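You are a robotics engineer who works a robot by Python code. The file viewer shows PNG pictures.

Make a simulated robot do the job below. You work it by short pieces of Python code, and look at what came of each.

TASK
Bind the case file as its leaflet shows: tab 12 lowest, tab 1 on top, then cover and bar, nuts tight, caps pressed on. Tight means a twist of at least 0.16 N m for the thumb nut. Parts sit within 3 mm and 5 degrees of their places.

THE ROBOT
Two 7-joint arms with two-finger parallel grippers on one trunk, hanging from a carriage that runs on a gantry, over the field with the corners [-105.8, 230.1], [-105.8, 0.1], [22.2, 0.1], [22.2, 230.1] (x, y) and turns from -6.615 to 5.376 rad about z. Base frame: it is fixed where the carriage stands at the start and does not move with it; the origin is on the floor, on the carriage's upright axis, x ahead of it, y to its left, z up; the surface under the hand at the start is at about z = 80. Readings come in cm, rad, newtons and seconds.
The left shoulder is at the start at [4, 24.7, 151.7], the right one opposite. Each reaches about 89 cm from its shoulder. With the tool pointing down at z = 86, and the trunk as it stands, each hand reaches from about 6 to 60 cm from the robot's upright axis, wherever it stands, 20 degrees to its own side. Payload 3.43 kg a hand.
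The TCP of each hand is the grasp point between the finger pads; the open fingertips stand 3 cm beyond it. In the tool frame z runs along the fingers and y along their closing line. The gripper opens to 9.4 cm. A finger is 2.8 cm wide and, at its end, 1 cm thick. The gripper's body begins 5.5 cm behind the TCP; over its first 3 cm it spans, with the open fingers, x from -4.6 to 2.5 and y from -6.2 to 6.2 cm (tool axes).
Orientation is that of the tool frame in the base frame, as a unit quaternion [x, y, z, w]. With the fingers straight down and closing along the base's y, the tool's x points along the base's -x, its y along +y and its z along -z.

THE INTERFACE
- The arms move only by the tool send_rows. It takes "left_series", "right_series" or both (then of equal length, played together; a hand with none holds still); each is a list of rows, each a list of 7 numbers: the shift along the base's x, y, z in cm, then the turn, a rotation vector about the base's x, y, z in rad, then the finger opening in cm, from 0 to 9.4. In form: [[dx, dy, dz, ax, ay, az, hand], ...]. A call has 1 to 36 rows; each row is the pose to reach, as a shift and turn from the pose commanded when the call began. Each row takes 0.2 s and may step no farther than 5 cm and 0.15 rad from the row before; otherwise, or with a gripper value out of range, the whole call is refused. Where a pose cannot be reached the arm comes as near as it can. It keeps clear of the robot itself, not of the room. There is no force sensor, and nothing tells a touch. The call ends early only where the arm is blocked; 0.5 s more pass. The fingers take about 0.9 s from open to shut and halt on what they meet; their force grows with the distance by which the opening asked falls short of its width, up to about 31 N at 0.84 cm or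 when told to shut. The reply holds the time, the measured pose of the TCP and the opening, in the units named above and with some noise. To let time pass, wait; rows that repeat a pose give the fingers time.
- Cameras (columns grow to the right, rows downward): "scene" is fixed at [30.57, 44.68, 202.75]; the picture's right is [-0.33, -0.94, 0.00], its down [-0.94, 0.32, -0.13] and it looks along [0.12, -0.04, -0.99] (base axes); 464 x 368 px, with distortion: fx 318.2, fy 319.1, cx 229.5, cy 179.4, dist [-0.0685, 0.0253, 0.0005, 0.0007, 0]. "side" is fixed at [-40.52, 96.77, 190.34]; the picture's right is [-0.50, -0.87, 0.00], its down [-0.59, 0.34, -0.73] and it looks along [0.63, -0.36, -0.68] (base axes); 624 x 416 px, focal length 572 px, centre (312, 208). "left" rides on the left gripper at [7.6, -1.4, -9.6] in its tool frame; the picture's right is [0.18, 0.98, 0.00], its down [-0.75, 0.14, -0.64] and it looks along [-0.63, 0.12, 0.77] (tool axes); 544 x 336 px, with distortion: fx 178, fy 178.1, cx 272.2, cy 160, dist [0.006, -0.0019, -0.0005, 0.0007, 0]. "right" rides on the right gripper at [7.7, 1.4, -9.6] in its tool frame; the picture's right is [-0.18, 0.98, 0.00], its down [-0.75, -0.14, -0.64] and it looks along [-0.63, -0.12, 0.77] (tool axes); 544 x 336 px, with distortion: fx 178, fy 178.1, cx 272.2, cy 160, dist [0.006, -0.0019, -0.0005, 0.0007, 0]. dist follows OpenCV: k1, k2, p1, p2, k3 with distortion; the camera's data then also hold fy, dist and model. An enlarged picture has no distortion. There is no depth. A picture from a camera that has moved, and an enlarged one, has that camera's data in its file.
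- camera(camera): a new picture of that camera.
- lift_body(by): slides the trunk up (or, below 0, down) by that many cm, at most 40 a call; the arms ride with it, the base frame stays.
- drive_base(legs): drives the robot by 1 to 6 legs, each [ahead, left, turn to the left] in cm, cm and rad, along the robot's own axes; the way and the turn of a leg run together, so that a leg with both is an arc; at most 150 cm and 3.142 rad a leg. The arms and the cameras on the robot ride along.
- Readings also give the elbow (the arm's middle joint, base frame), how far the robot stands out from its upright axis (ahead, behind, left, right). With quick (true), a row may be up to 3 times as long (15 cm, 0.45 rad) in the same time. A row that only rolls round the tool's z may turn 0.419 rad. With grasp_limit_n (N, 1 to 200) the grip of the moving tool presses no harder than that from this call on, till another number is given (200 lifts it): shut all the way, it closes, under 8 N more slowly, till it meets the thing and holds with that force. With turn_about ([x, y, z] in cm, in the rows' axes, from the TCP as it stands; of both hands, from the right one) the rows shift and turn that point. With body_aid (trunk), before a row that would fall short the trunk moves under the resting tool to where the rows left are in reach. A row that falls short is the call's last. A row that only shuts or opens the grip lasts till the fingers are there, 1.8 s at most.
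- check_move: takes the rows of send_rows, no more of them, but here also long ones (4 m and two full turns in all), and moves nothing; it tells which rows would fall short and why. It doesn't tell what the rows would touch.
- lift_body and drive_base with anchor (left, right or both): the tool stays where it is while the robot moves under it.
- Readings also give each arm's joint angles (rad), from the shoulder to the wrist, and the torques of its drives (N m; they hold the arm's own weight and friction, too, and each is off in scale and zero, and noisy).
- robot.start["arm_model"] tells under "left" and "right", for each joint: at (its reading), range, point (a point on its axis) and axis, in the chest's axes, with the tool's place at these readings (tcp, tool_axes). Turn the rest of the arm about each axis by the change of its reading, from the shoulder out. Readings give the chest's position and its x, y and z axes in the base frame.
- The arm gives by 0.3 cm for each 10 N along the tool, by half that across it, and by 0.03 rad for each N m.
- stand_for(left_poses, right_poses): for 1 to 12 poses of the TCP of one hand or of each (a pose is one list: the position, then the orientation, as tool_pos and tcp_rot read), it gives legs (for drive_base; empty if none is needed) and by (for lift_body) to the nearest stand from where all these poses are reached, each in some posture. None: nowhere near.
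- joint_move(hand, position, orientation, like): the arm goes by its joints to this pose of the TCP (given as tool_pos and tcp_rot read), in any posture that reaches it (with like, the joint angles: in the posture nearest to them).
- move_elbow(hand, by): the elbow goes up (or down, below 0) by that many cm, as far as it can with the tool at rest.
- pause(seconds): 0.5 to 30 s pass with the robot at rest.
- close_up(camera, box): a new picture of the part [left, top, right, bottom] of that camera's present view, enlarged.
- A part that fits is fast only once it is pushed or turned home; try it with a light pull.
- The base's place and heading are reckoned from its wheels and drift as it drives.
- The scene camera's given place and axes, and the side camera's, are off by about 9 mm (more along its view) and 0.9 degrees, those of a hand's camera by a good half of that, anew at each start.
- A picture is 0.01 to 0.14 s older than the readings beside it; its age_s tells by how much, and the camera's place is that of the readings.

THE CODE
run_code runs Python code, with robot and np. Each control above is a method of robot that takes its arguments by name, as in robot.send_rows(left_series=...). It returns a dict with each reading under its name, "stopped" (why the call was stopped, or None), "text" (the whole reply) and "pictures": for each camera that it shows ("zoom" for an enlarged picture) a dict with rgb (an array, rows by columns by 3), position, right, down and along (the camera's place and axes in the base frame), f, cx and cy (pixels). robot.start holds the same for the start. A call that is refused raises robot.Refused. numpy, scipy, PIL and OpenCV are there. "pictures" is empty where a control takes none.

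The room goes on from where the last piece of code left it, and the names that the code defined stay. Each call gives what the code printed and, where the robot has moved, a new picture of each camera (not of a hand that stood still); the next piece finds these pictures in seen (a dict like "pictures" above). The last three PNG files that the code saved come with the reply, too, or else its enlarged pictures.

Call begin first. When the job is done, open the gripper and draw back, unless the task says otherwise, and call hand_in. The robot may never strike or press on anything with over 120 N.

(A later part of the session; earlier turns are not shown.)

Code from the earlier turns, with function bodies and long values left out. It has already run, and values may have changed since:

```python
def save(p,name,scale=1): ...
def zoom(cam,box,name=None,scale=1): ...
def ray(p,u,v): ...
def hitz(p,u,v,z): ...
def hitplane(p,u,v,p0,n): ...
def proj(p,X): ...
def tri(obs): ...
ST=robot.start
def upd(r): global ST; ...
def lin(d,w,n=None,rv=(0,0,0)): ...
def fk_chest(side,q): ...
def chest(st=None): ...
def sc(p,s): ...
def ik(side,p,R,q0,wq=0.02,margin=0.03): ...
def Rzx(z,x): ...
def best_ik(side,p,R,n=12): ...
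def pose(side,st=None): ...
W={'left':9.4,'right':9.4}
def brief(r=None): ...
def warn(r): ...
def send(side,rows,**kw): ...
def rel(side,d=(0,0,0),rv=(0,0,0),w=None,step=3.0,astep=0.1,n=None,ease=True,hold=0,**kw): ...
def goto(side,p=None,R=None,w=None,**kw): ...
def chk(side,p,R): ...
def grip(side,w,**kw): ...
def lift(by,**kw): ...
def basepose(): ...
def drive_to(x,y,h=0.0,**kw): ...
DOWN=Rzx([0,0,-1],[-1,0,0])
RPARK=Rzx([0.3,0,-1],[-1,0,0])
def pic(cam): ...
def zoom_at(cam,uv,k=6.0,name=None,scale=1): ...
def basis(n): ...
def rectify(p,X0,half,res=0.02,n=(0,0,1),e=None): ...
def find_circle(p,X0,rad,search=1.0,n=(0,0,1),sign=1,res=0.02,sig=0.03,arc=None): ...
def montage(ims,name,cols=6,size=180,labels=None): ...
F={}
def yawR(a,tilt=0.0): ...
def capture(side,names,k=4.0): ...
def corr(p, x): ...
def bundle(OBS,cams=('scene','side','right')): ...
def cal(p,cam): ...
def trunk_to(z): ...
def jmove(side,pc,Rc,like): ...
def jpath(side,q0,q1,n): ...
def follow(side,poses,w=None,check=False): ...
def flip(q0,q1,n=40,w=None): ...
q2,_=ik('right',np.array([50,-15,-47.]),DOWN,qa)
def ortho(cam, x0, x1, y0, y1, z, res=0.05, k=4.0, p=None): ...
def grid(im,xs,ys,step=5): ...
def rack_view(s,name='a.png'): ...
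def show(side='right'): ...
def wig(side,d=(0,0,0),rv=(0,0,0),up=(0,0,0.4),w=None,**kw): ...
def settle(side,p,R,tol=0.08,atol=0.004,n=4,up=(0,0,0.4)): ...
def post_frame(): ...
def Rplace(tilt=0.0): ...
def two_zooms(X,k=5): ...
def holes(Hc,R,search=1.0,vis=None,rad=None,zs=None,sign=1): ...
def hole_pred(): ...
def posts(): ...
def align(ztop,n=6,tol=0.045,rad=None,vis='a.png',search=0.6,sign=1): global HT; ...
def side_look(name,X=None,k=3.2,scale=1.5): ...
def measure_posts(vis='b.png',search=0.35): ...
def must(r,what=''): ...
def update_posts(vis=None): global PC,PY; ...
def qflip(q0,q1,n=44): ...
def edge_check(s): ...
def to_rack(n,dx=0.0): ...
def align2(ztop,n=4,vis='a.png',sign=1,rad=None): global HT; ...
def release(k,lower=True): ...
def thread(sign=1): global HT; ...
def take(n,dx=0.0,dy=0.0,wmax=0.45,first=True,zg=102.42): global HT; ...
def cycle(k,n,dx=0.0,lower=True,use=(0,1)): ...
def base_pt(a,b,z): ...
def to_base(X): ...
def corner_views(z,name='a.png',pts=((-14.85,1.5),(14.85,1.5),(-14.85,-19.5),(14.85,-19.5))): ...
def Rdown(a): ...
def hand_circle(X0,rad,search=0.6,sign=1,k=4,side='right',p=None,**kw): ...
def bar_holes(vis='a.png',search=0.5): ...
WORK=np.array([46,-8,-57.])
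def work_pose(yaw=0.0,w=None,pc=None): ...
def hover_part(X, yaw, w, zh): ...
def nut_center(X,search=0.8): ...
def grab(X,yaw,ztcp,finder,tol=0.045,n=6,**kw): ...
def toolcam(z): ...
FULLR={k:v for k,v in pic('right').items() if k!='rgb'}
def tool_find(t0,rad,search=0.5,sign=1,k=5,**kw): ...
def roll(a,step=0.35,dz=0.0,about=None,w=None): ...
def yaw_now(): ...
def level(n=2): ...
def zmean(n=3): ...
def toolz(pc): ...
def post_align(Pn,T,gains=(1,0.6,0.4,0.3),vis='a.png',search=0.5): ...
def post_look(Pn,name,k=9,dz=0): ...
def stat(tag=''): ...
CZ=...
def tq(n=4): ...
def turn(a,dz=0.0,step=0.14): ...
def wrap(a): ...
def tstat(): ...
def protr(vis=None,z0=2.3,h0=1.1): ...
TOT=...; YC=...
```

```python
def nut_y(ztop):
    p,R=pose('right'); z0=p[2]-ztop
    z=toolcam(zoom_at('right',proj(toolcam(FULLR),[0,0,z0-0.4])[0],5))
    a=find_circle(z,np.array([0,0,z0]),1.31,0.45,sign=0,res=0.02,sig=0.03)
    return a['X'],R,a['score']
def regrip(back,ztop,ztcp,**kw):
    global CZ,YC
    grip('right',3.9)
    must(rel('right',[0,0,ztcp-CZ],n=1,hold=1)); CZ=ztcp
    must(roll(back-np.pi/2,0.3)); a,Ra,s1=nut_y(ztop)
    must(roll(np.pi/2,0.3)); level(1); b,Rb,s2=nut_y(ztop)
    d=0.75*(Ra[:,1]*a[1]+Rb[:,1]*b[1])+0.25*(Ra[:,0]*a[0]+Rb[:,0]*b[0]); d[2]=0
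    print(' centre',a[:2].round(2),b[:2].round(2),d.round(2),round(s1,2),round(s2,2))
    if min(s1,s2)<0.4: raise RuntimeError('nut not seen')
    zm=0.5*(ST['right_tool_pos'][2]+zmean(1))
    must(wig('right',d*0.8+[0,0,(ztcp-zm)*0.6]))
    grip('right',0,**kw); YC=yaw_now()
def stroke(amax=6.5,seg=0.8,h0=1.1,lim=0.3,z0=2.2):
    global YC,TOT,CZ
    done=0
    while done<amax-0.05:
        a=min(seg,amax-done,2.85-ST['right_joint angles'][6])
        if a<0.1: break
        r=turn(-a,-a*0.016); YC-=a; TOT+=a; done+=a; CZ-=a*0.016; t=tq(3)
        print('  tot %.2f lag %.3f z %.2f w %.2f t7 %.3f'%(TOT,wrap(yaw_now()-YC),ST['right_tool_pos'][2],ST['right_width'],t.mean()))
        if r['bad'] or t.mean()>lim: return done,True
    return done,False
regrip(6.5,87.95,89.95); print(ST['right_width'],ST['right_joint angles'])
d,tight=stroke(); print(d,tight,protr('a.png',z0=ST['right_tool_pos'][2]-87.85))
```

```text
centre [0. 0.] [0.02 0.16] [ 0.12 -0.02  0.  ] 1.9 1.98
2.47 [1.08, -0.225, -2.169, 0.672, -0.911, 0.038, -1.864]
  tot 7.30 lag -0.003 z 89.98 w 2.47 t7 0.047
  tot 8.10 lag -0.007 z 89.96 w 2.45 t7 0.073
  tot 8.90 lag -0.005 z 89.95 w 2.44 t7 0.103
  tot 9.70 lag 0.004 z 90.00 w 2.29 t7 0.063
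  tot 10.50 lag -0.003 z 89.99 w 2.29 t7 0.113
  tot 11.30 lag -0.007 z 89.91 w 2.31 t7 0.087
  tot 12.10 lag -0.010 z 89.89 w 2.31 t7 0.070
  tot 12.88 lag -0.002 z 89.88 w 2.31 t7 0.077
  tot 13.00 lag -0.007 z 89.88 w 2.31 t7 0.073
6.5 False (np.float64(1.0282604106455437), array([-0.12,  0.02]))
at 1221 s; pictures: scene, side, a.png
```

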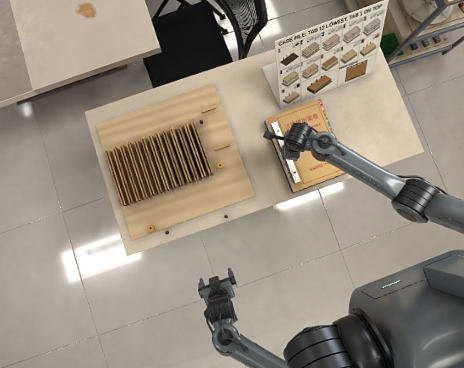

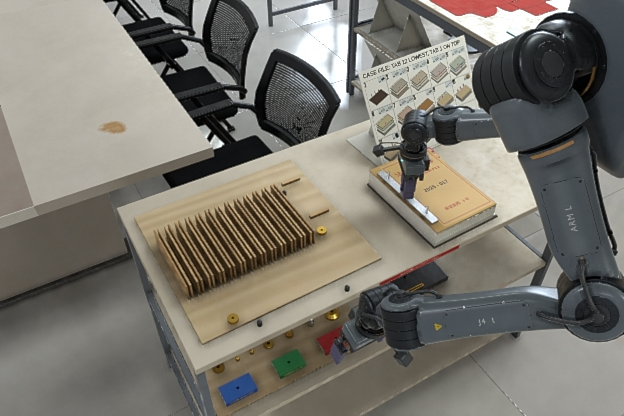

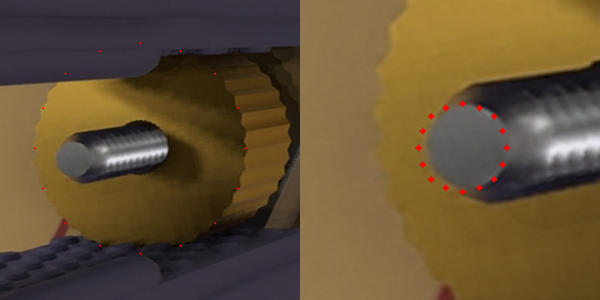

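```python
PR=1.03
def run_strokes(n,seg=0.8,lim=0.24,gl=16,ztcp=89.85):
    global PR
    for k in range(n):
        regrip(6.0,88.9-PR,ztcp,grasp_limit_n=gl)
        d,tight=stroke(6.0,seg=seg,lim=lim); pr=protr('a.png',z0=ST['right_tool_pos'][2]-(88.9-PR-0.1*d/6.28),h0=PR+0.1*d/6.28); print('stroke',d,tight,pr,ST['right_joint angles'])
        PR=pr[0]
        if tight: return True
    return False
print(run_strokes(2))
z=post_look('P2','b.png')
```

```text
centre [-0.04 -0.04] [ 0.04 -0.08] [-0.03  0.08  0.  ] 1.51 1.29
  tot 13.80 lag -0.004 z 89.97 w 2.52 t7 0.097
  tot 14.60 lag -0.001 z 89.96 w 2.52 t7 0.060
  tot 15.40 lag -0.001 z 89.94 w 2.52 t7 0.103
  tot 16.20 lag -0.003 z 89.93 w 2.52 t7 0.047
  tot 17.00 lag -0.001 z 89.92 w 2.52 t7 0.063
  tot 17.80 lag 0.002 z 89.91 w 2.52 t7 0.047
  tot 18.51 lag 0.005 z 89.90 w 2.52 t7 0.057
  tot 18.82 lag -0.003 z 89.89 w 2.52 t7 0.043
  tot 19.00 lag 0.002 z 89.89 w 2.52 t7 0.067
stroke 6.0 False (np.float64(1.1119508440116643), array([-0.11,  0.02])) [0.368, -0.185, -0.567, 0.909, -0.178, -1.309, 2.773]
 centre [-0.02 -0.04] [-0.12  0.  ] [-0.  0.  0.] 1.51 1.2
  tot 19.80 lag 0.004 z 89.78 w 2.51 t7 0.040
  tot 20.60 lag 0.001 z 90.02 w 2.37 t7 0.097
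  tot 21.40 lag 0.001 z 89.79 w 2.37 t7 0.093
  tot 22.20 lag 0.001 z 89.92 w 2.37 t7 0.100
  tot 23.00 lag 0.000 z 89.95 w 2.37 t7 0.047
  tot 23.80 lag 0.001 z 89.81 w 2.37 t7 0.087
  tot 24.50 lag 0.003 z 89.84 w 2.37 t7 0.087
  tot 24.83 lag 0.004 z 89.84 w 2.37 t7 0.090
  tot 25.00 lag 0.002 z 89.83 w 2.37 t7 0.090
stroke 6.0 False (np.float64(1.2074922452855432), array([0.07, 0.04])) [0.379, -0.182, -0.565, 0.902, -0.225, -1.312, 2.819]
False
at 1283 s; pictures: scene, side, a.png, b.png
```

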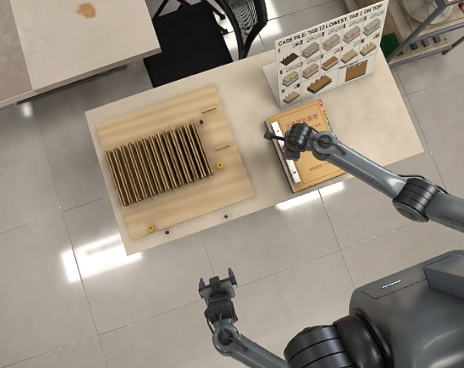

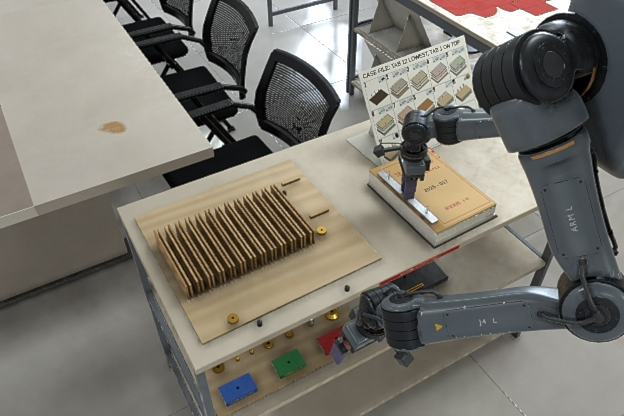

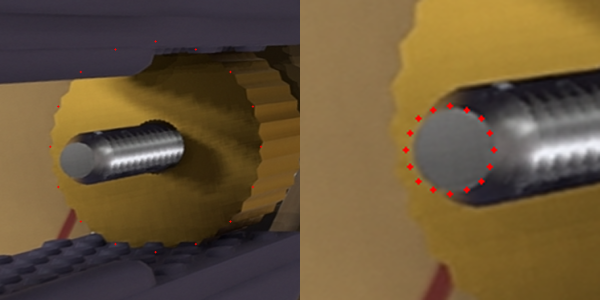

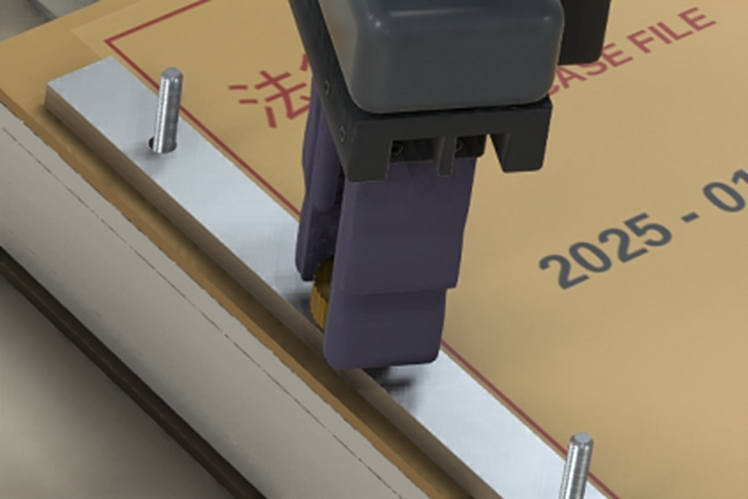

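```python
print(run_strokes(2,seg=0.5,ztcp=89.8))
z=post_look('P2','b.png')
```

```text
centre [-0.1 -0.1] [ 0.12 -0.04] [0.03 0.12 0.  ] 1.48 1.24
  tot 25.50 lag 0.004 z 89.80 w 2.54 t7 0.183
  tot 26.00 lag 0.004 z 89.81 w 2.36 t7 0.200
  tot 26.50 lag 0.005 z 89.82 w 2.51 t7 0.197
  tot 27.00 lag 0.006 z 89.79 w 2.36 t7 0.250
stroke 2.0 True (np.float64(1.2103246236836345), array([-0.06,  0.02])) [0.876, -0.154, -1.48, 0.56, -1.038, -0.501, 0.122]
True
at 1302 s; pictures: scene, right, side, a.png, b.png
```

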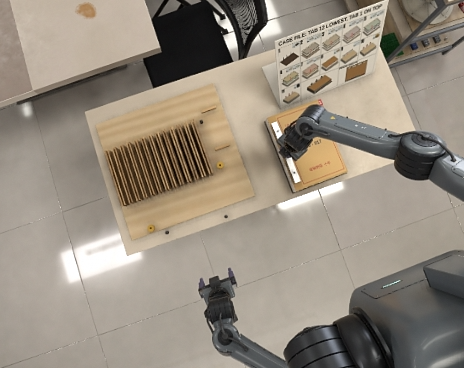

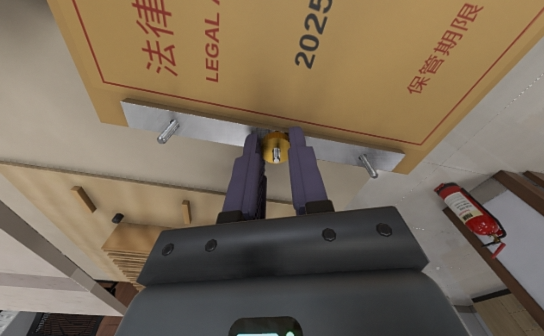

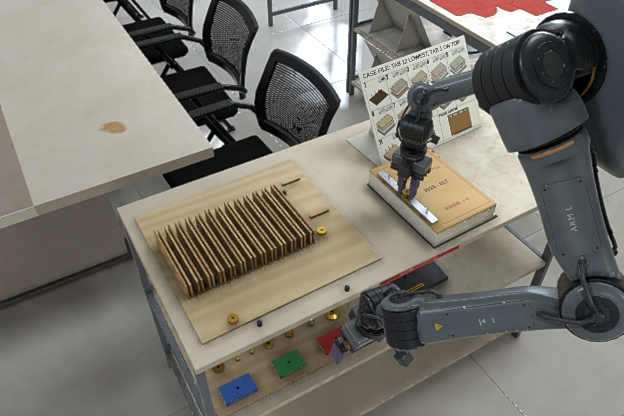

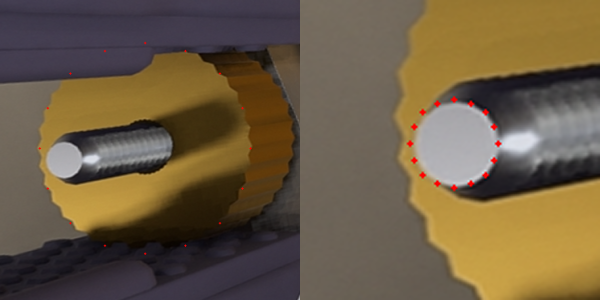

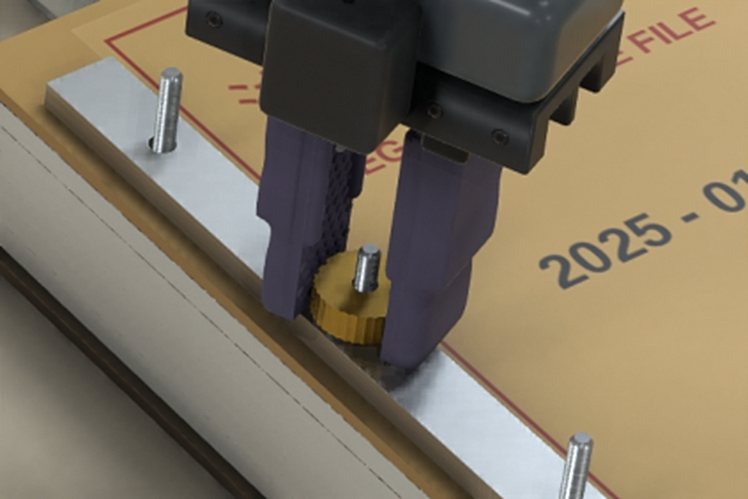

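```python
grip('right',0,grasp_limit_n=200); print(ST['right_width'],tq(3))
def fine(n,a=0.12,lim=0.5):
    global YC,TOT
    out=[]
    for i in range(n):
        r=turn(-a); YC-=a; TOT+=a; t=tq(3); out.append(t.mean())
        print('  tot %.2f lag %.3f w %.2f t7 %.3f'%(TOT,wrap(yaw_now()-YC),ST['right_width'],t.mean()),t)
        if r['bad'] or t.mean()>lim: break
    return out
fine(10)
print(protr('a.png',z0=ST['right_tool_pos'][2]-(88.9-PR),h0=PR))
z=post_look('P2','b.png')
```

```text
2.33 [0.08 0.09 0.07]
  tot 27.12 lag 0.016 w 2.38 t7 0.547 [0.58 0.54 0.52]
(np.float64(1.2200942336771448), array([0.01, 0.03]))
at 1305 s; pictures: scene, right, side, a.png, b.png
```

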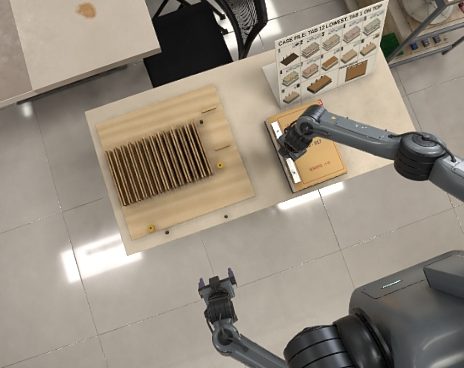

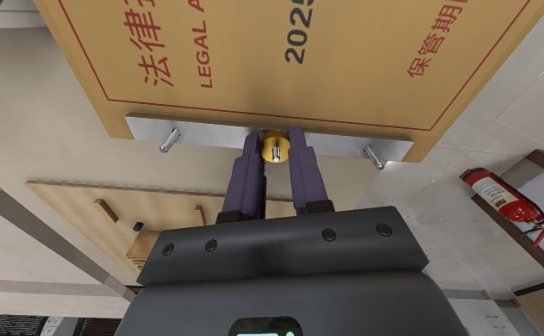

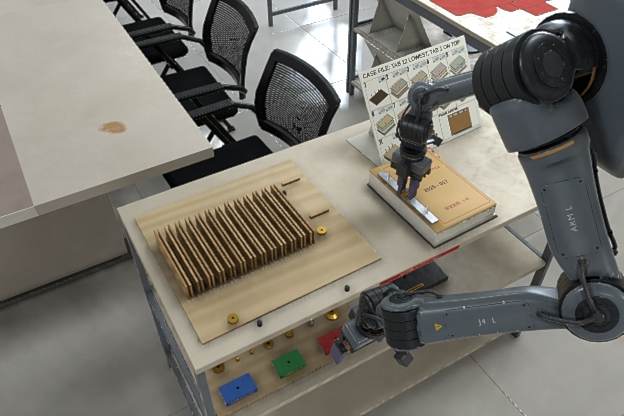

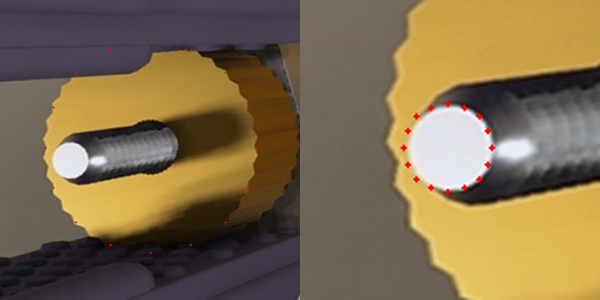

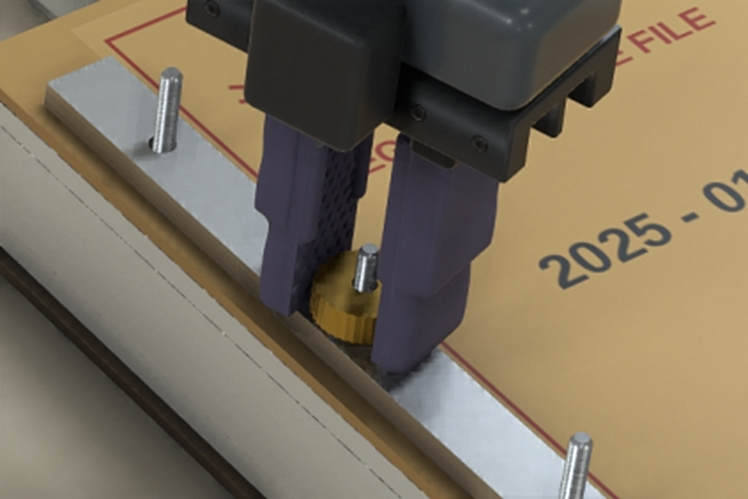

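```python
grip('right',4.0); must(rel('right',[0,0,7],n=5))
must(roll(-(YC+0 if False else wrap(yaw_now())),0.3)) if wrap(yaw_now())>0 else None
print(yaw_now(),ST['right_joint angles'])
must(lift(6)); must(drive_to(-16,10))
z=post_look('P2','b.png',k=12,dz=-1.5)
zs=two_zooms(F['P2']+[0,0,-1.2],6)
o=[find_circle(z,F['P2']+[0,0,-1.25],1.31,0.5,sign=0,res=0.01,sig=0.03) for z in zs]; print(tri([(z,*q['uv']) for z,q in zip(zs,o)]))
montage([q['vis'] for q in o],'a.png',2,400)
update_posts('c.png')
```

```text
-0.0019880093090765463 [0.703, -0.063, -0.892, 0.883, -1.286, -1.049, 2.033]
(array([46.316, 16.671, 87.697]), [0.00889938505178663, 0.008899385051792105])
posts moved [[0.08, 0.01], [0.09, -0.02], [0.1, -0.03]] [8.33 8.32]
at 1312 s; pictures: scene, right, left, side, b.png, a.png, c.png
```

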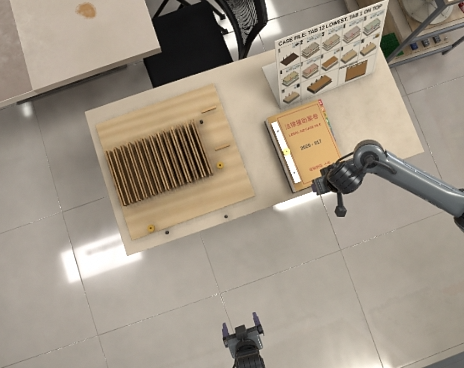

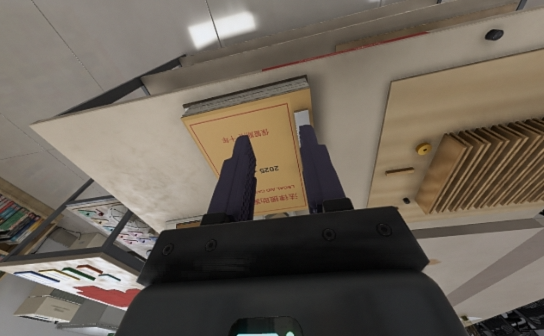

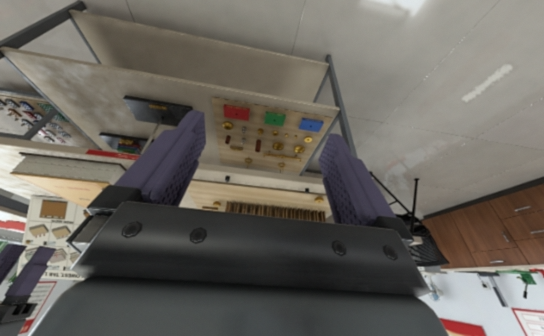

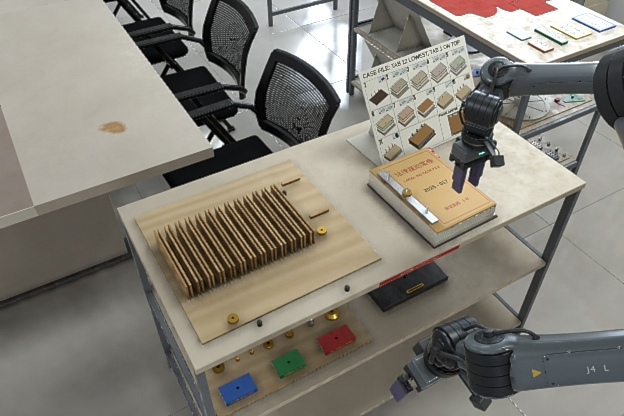

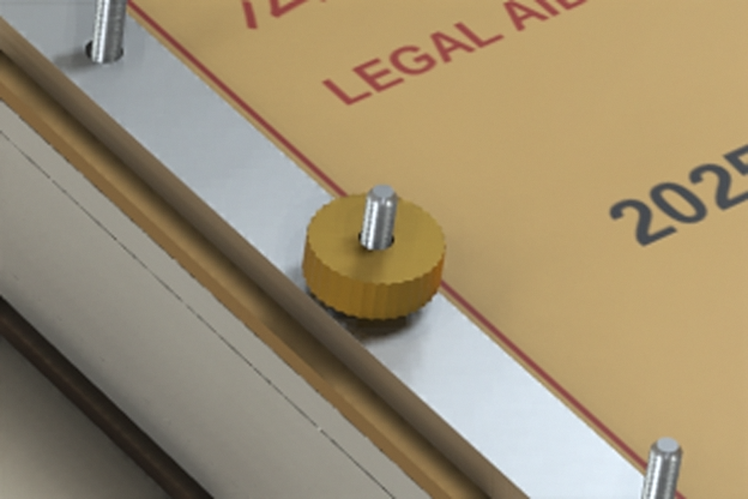

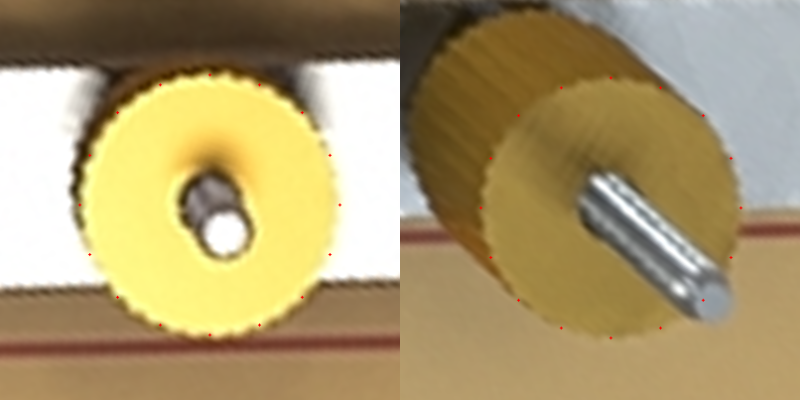

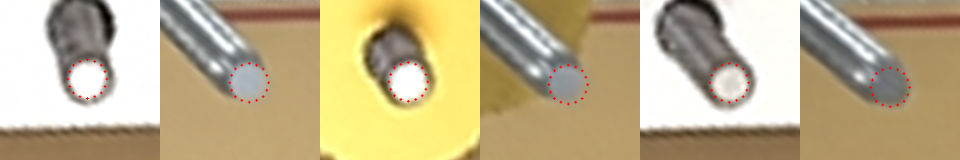

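```python
brief()
must(rel('right',[4,-12,4]))
c,C=chest()
for pz,zdir,xdir in [([20,34,88],[1,-0.25,0],[0,1,0]),([20,34,88],[1,-0.6,0],[0,1,0]),([20,30,88],[1,0,0],[0,1,0]),([20,34,94],[1,-0.5,0],[0,0,-1]),([20,34,80],[1,-0.5,0],[0,0,1])]:
    Rl=Rzx(zdir,xdir); print(chk('left',pz,Rl)); q,e=ik('left',C.T@(np.array(pz)-c),C.T@Rl,ST['left_joint angles']); print(q,e)
```

```text
left [-3.78, 52.19, 96.4] [0.001, 0.99, 0.002, 0.143] 9.35 [-0.744, -0.112, 0.749, 1.862, -0.827, -0.749, 0.117]
right [30.52, 12.99, 102.8] [0.005, 1.0, 0.002, -0.002] 4.0 [0.716, -0.059, -0.918, 0.88, -1.286, -1.025, 2.047]
base [-15.67, 10.2, -0.009] [-15.73, 10.25, 156.7] [1.0, -0.0027, -0.0001] t 1312.0
every row is in reach
[ 0.023  0.095 -0.254  0.333  0.033  1.238 -1.441] 0.0005160611885885484
left hand would fall short: row 1 (row 1: the arm is stretched; short by 0.8 cm and 0.052 rad; the last pose is in reach with the trunk moved by -10.0 cm; with body_aid the robot looks for a place from which the rows are in reach)
[ 0.142  0.176 -0.554  0.178  0.     1.352 -1.347] 0.5826314944795778
every row is in reach
[ 0.005 -0.073 -0.018  0.344  0.061  1.221 -1.586] 0.00047102960891999405
every row is in reach
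[-0.198  0.209  0.02   0.845 -0.72   0.887 -0.367] 0.00013281251100067854
left hand would fall short: row 1 (row 1: the arm is stretched; short by 9.8 cm and 0.82 rad; the last pose is in reach with the trunk moved by -15.0 cm; with body_aid the robot looks for a place from which the rows are in reach)
[ 0.12   0.158 -0.346  0.177 -0.347  1.208  2.972] 7.332962616539819
at 1314 s; pictures: scene, right, side
```

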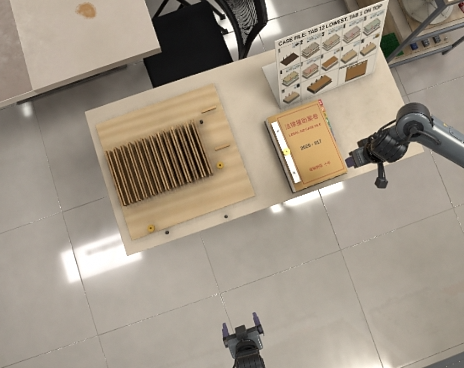

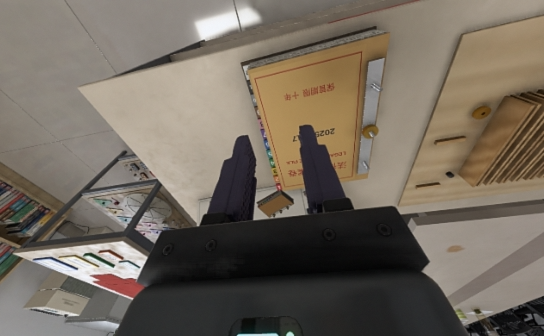

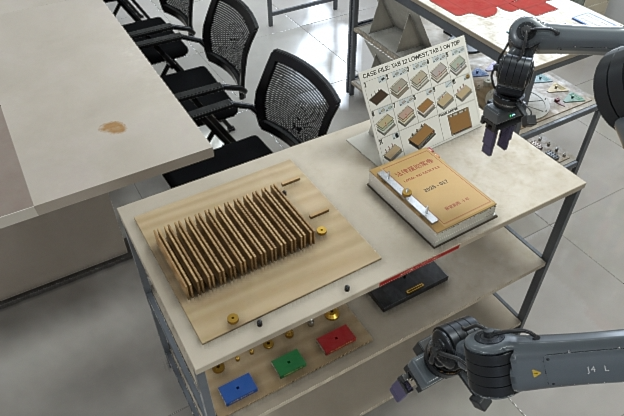

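```python
must(lift(-7))
Rl=Rzx([1,-0.35,0],[0,1,0]); print(chk('left',[20,34,88],Rl))
must(goto('left',[20,34,88],Rl)); brief()
pl=pic('left'); print(pl['position'])
z=zoom_at('left',proj(pl,F['P2']+[0,0,-1.5])[0],6); save(np.rot90(z['rgb'],1).copy(),'a.png',2)
```

```text
every row is in reach
left [19.87, 33.97, 87.9] [0.577, 0.409, 0.407, 0.578] 9.35 [-0.319, 0.211, -0.129, 1.058, -0.227, 0.871, -1.585]
right [34.32, 0.98, 99.72] [0.005, 1.0, 0.002, -0.002] 4.0 [0.855, 0.23, -1.047, 1.084, -1.463, -0.742, 2.199]
base [-15.72, 10.18, -0.009] [-15.77, 10.2, 149.72] [1.0, -0.0027, 0.0] t 1320.3
[13.38 44.48 86.61]
at 1320 s; pictures: scene, right, left, side, a.png
```

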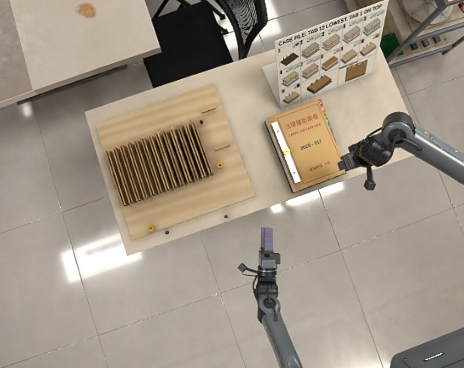

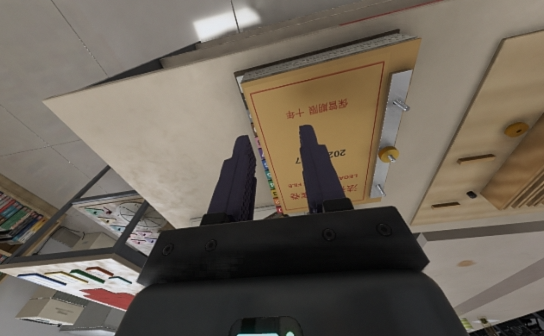

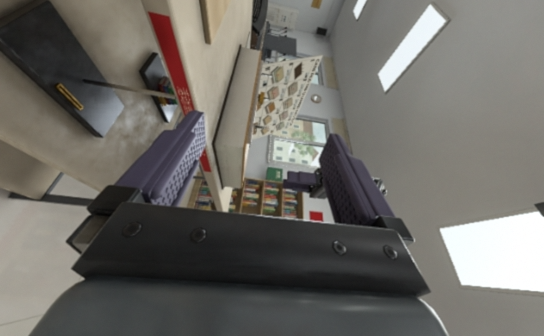

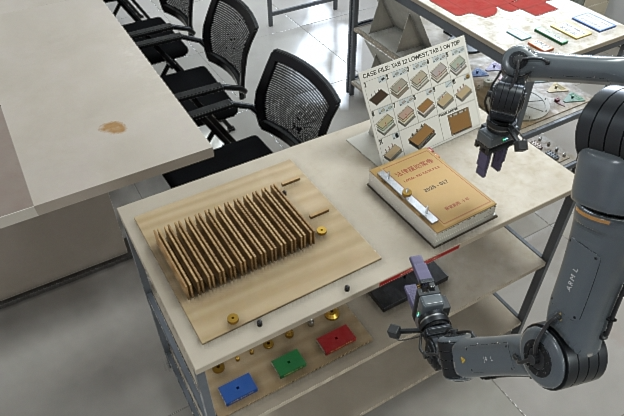

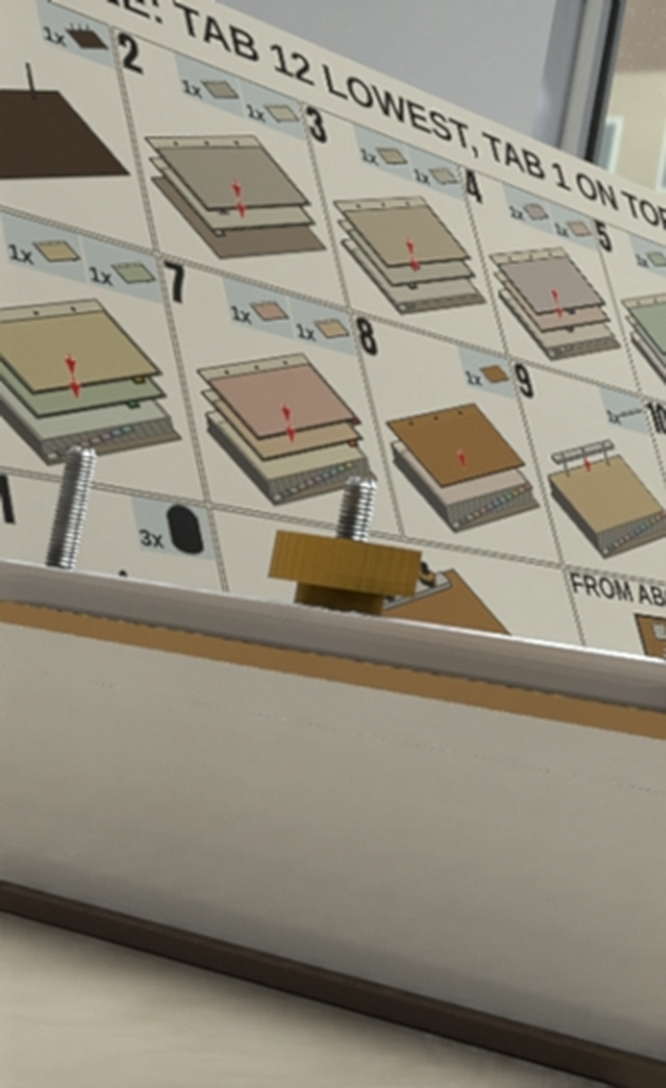

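```python
def park_left():
    c,C=chest(); must(goto('left',c+C@np.array([12,42,-62]),C@RPARK,step=4))
park_left(); must(trunk_to(162) or {})
QW,_=ik('right',WORK,DOWN,q2); print(QW)
def reset_arm():
    must(jmove('right',WORK,DOWN,QW)); print(ST['right_joint angles'])
must(drive_to(-25,25)); reset_arm()
def grab2(X,yaw,ztcp,rad,sign,w,n=5,search=0.6,tolx=0.04,vis='a.png',arc=None,**kw):
    # X: top centre of the part (world); servo on hand-camera pixels
    ims=[]
    def look(search):
        p,R=pose('right'); zt=0.5*(p[2]+zmean(1))-X[2]; t0=(X-p)@R; t0[2]=zt
        o=tool_find(t0,rad,search,sign=sign,arc=arc); ims.append(o['vis']); print('  part in tool',o['X'].round(2),round(o['score'],2))
        if o['score']<0.6: montage(ims,vis,4,250); raise RuntimeError('part not seen')
        X[:2]=(p+R@o['X'])[:2]; return o['X'],R
    X=np.array(X,float)
    t,R=look(search); must(wig('right',R@np.array([t[0],t[1],0])))
    t,R=look(0.4); zm=0.5*(ST['right_tool_pos'][2]+zmean(1))
    must(rel('right',R@np.array([t[0],t[1],0])*0.6+[0,0,ztcp-zm],n=5,hold=1))
    for i in range(n):
        t,R=look(0.4)
        if abs(t[0])<tolx+0.01*i and abs(t[1])<0.15: break
        if i<n-1: must(wig('right',R@np.array([t[0],t[1],0])*0.6,up=(0,0,0.3)))
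    grip('right',0,**kw); t,R=look(0.4); print('gripped',t,ST['right_width']); montage(ims,vis,4,250); return t
hover_part(F['N1'],0,4.6,87.2)
NT=grab2(F['N1'],0,84.15,0.33,1,4.6,grasp_limit_n=200)
must(rel('right',[0,0,4],n=5)); o=tool_find(NT,0.33,0.3); NT=o['X']; print(NT,o['score'],ST['right_width']); save(o['z'],'b.png',1.5)
```

```text
[ 0.172 -0.069 -0.373  1.326  0.019 -1.511  0.36 ]
[0.173, -0.063, -0.374, 1.326, -0.017, -1.51, 0.393]
  part in tool [ 0.24 -0.02  5.31] 1.81
  part in tool [-0.05  0.03  5.1 ] 1.99
  part in tool [-0.04 -0.04  2.36] 2.09
  part in tool [-0.   -0.    2.35] 2.02
  part in tool [0.05 0.03 2.32] 1.79
gripped [0.052 0.031 2.318] 2.43
[0.052 0.031 2.318] 1.337630271911621 2.43
at 1348 s; pictures: scene, right, left, side, a.png, b.png
```

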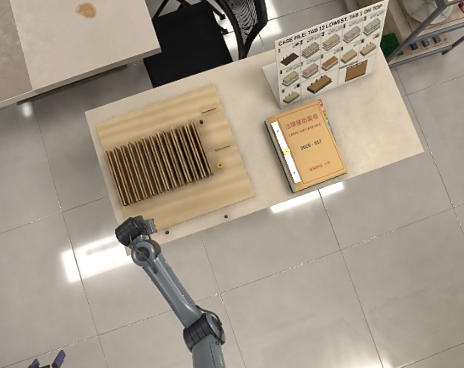

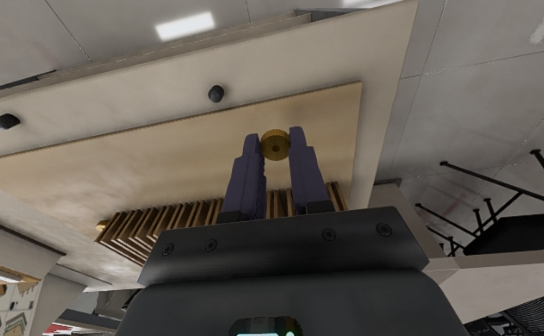

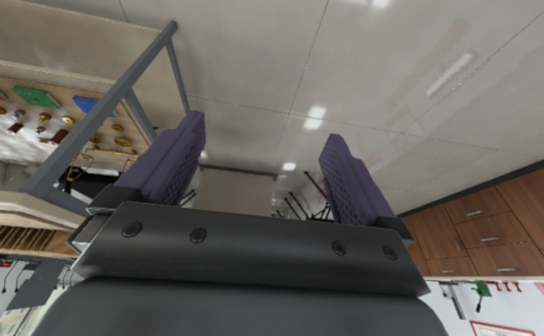

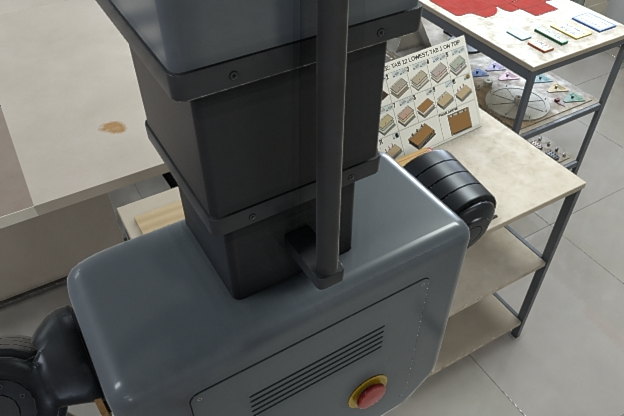

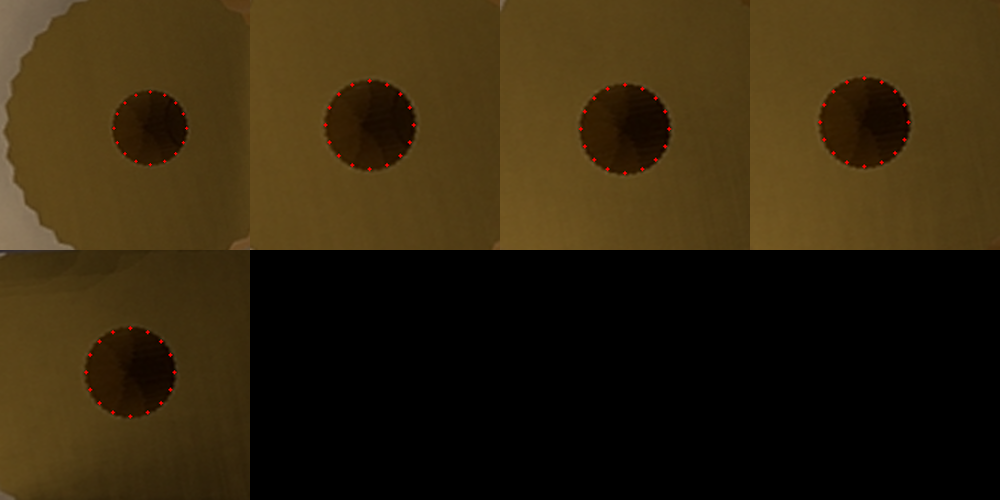

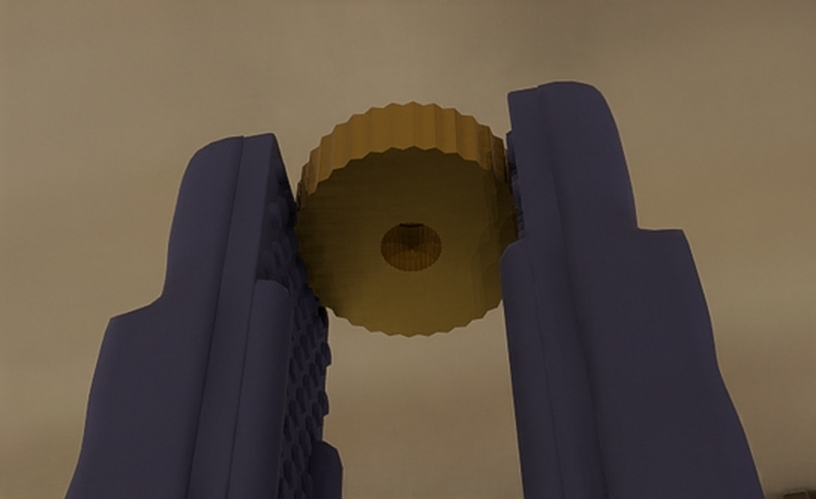

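```python
def over_post(Pn,yaw_by,zh,by=14):
    must(lift(min(12,162-chest()[0][2]))); must(drive_to(F[Pn][0]-46.2,by))
    must(goto('right',[F[Pn][0],F[Pn][1],chest()[0][2]-55]))
    if abs(yaw_by)>0.01: must(roll(yaw_by,0.3))
    must(lift(zh-ST['right_tool_pos'][2])); level()
    p,R=pose('right'); must(wig('right',np.r_[F[Pn][:2]-p[:2],0]))
def lower_on(z_from,z_to,fast_to):
    global CZ
    CZ=0.5*(ST['right_tool_pos'][2]+zmean(1))
    must(rel('right',[0,0,fast_to-CZ],n=6,hold=1)); CZ=fast_to
    while CZ>z_to:
        must(rel('right',[0,0,-0.22],n=1,hold=2)); CZ-=0.22
        zm=0.5*(ST['right_tool_pos'][2]+zmean(1)); print('  cmd %.2f z %.2f'%(CZ,zm),ST['right_joint torques'][:4])
        if zm-CZ>0.28: break
    return zm
over_post('P1',4.4,95.8); post_align('P1',NT)
zm=lower_on(0,89.8,92.9)
z=zoom('right',[220,100,330,190],'c.png',1.5); z=post_look('P1','b.png')
```

```text
post err [-0.08 -0.06] zt 7.0 score 3.34 map [ 0.02 -0.07]
 post err [0.05 0.06] zt 6.84 score 3.29 map [0.13 0.02]
 post err [-0.03 -0.16] zt 7.02 score 3.26 map [ 0.05 -0.16]
 post err [-0.01 -0.03] zt 7.04 score 3.34 map [ 0.06 -0.03]
  cmd 92.68 z 92.59 [18.78, -5.34, 4.73, 4.0]
  cmd 92.46 z 92.40 [18.21, -4.69, 4.78, 4.27]
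  cmd 92.24 z 92.16 [18.18, -4.83, 4.73, 4.24]
  cmd 92.02 z 91.97 [18.15, -4.95, 4.58, 4.27]
  cmd 91.80 z 91.73 [18.99, -4.7, 4.67, 4.13]
  cmd 91.58 z 91.54 [18.15, -4.73, 4.49, 4.07]
  cmd 91.36 z 91.29 [18.34, -4.68, 4.42, 4.14]
  cmd 91.14 z 91.09 [17.96, -4.97, 4.37, 4.12]
  cmd 90.92 z 90.86 [18.11, -4.86, 4.14, 3.95]
  cmd 90.70 z 90.55 [18.07, -5.29, 4.11, 4.0]
  cmd 90.48 z 90.39 [17.98, -5.93, 4.1, 3.61]
  cmd 90.26 z 90.35 [17.74, -4.97, 3.78, 3.52]
  cmd 90.04 z 90.35 [16.06, -3.74, 3.1, 2.75]
at 1378 s; pictures: scene, right, left, side, a.png, c.png, b.png
```

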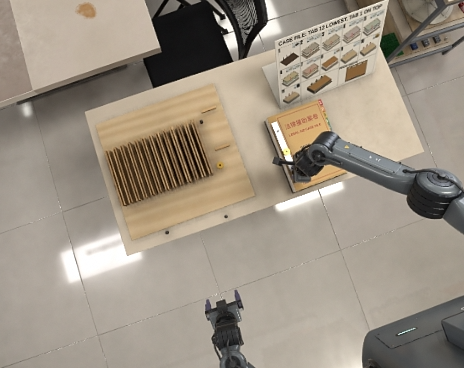

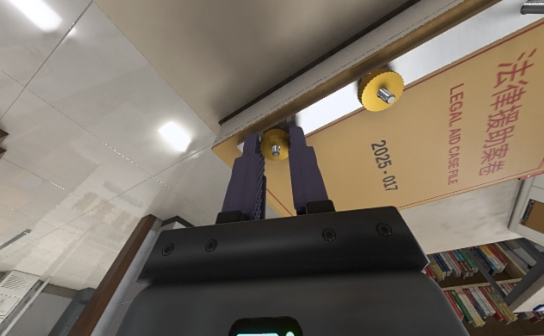

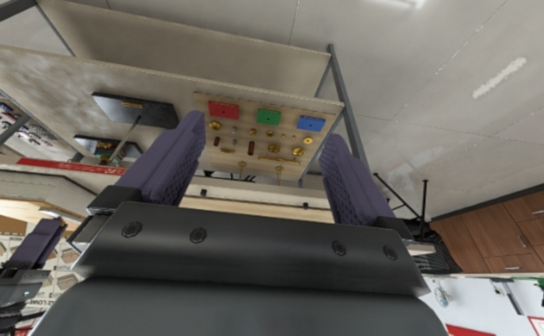

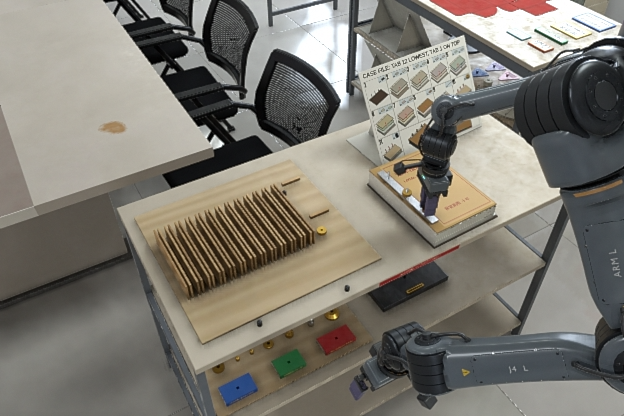

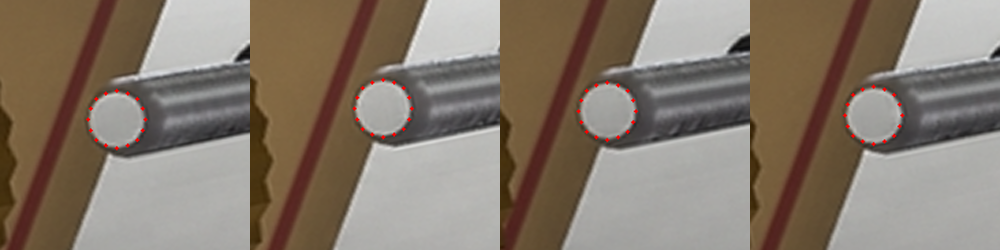

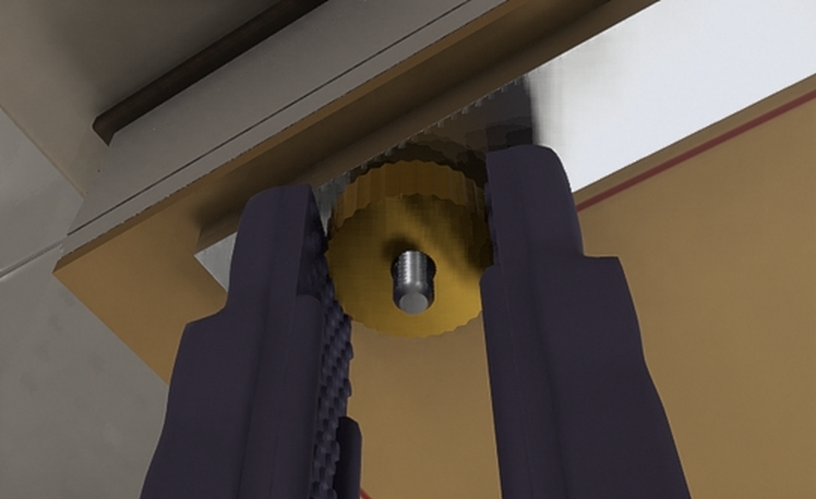

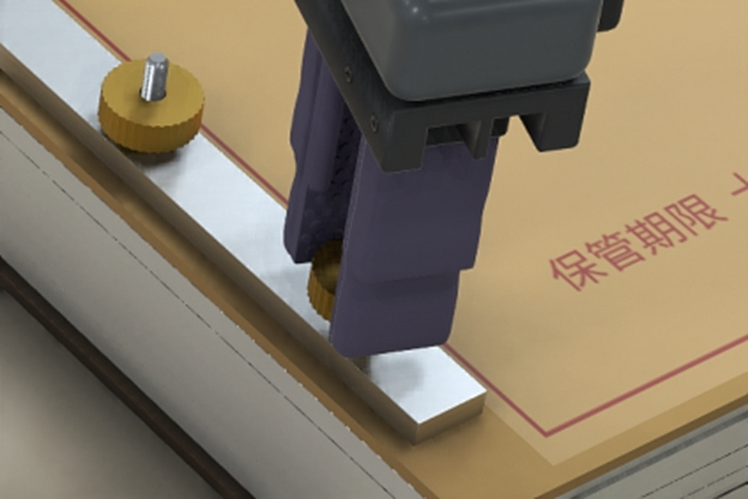

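```python
YC=yaw_now(); TOT=0
print(protr(None,z0=2.3,h0=0.82))
d,tight=stroke(6.2,seg=1.05); pr=protr('a.png',z0=2.3,h0=0.92); PR=pr[0]; print(d,tight,pr,ST['right_joint angles'])
if not tight and PR>0.86: print(run_strokes(2,seg=1.0,ztcp=89.95))
z=post_look('P1','b.png')
```

```text
(np.float64(0.8075756204100744), array([0.06, 0.03]))
  tot 1.05 lag 0.007 z 90.26 w 2.33 t7 0.090
  tot 2.10 lag 0.001 z 90.24 w 2.33 t7 0.110
  tot 3.15 lag 0.001 z 90.22 w 2.31 t7 0.080
  tot 4.20 lag 0.002 z 90.28 w 2.31 t7 0.083
  tot 5.25 lag 0.004 z 90.26 w 2.31 t7 0.090
  tot 6.20 lag 0.005 z 90.24 w 2.31 t7 0.100
6.2 False (np.float64(0.9199999999999902), array([-0.1 ,  0.03])) [0.387, -0.202, -0.546, 0.876, -0.157, -1.306, 2.532]
 centre [ 0.   -0.04] [-0.04  0.04] [0.04 0.   0.  ] 1.67 1.42
  tot 7.20 lag -0.005 z 89.94 w 2.50 t7 0.030
  tot 8.20 lag -0.006 z 89.93 w 2.50 t7 0.037
  tot 9.20 lag -0.006 z 89.91 w 2.50 t7 0.050
  tot 10.20 lag -0.006 z 89.87 w 2.50 t7 0.103
  tot 11.20 lag -0.006 z 89.85 w 2.50 t7 0.093
  tot 11.99 lag -0.012 z 89.81 w 2.50 t7 0.090
  tot 12.20 lag 0.001 z 89.80 w 2.50 t7 0.083
stroke 6.0 False (np.float64(1.0058859289992856), array([-0.07,  0.04])) [0.405, -0.202, -0.55, 0.843, -0.187, -1.293, 2.567]
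 centre [-0.06 -0.1 ] [0.1 0. ] [0.04 0.09 0.  ] 1.66 1.29
  tot 13.20 lag -0.004 z 89.92 w 2.48 t7 0.033
  tot 14.20 lag -0.003 z 89.91 w 2.48 t7 0.030
  tot 15.20 lag -0.005 z 89.88 w 2.48 t7 0.067
  tot 16.20 lag -0.006 z 89.88 w 2.47 t7 0.063
  tot 17.20 lag -0.001 z 89.87 w 2.34 t7 0.027
  tot 18.03 lag 0.001 z 89.86 w 2.34 t7 0.040
  tot 18.20 lag -0.002 z 89.86 w 2.34 t7 0.070
stroke 6.0 False (np.float64(1.0994903675871814), array([-0.07,  0.03])) [0.394, -0.201, -0.56, 0.86, -0.152, -1.292, 2.546]
False
at 1453 s; pictures: scene, right, side, a.png, b.png
```

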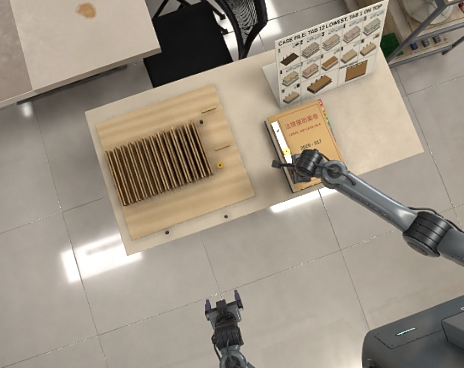

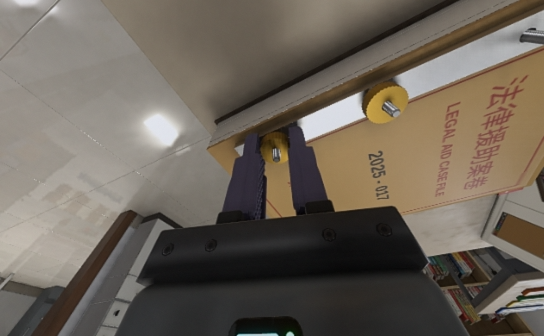

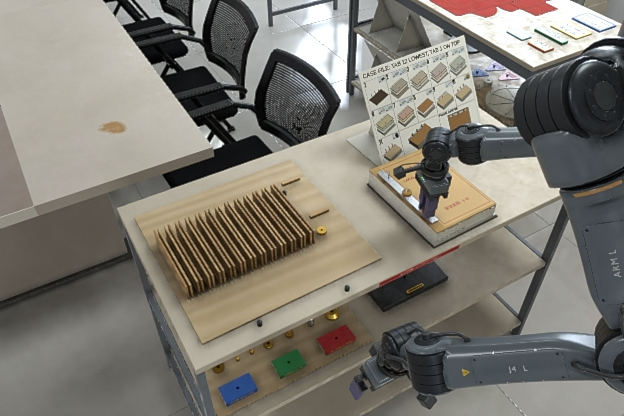

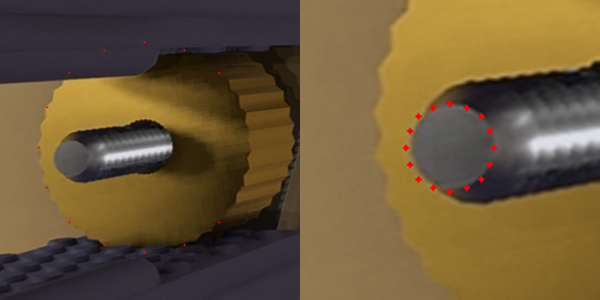

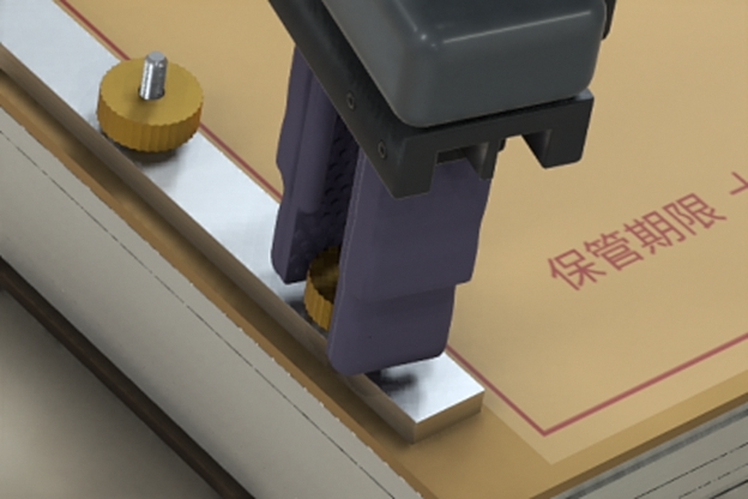

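```python
print(run_strokes(2,seg=0.5,lim=0.17,ztcp=89.85))
z=post_look('P1','b.png')
```

```text
centre [-0.14  0.02] [0.   0.08] [ 0.01 -0.03  0.  ] 1.72 1.22
  tot 18.70 lag -0.001 z 89.92 w 2.52 t7 0.097
  tot 19.20 lag -0.002 z 89.90 w 2.52 t7 0.103
  tot 19.70 lag 0.000 z 89.89 w 2.52 t7 0.060
  tot 20.20 lag 0.001 z 89.88 w 2.52 t7 0.100
  tot 20.70 lag -0.000 z 89.86 w 2.52 t7 0.103
  tot 21.20 lag -0.005 z 89.86 w 2.52 t7 0.103
  tot 21.70 lag -0.000 z 89.85 w 2.52 t7 0.113
  tot 22.20 lag -0.007 z 89.84 w 2.52 t7 0.093
  tot 22.70 lag -0.003 z 89.83 w 2.52 t7 0.077
  tot 23.20 lag -0.002 z 89.88 w 2.52 t7 0.110
  tot 23.70 lag -0.004 z 89.88 w 2.52 t7 0.080
  tot 24.20 lag -0.001 z 89.87 w 2.48 t7 0.090
stroke 6.0 False (np.float64(1.2067212148511643), array([-0.04,  0.03])) [0.401, -0.201, -0.555, 0.848, -0.171, -1.292, 2.564]
 centre [-0.04  0.04] [-0.04  0.18] [ 0.09 -0.1   0.  ] 1.6 1.26
  tot 24.70 lag -0.004 z 89.88 w 2.50 t7 0.137
  tot 25.20 lag 0.002 z 89.83 w 2.36 t7 0.213
stroke 1.0 True (np.float64(1.234302050067198), array([-0.03,  0.03])) [0.972, -0.22, -1.834, 0.504, -1.0, -0.178, -0.873]
True
at 1502 s; pictures: scene, right, side, a.png, b.png
```

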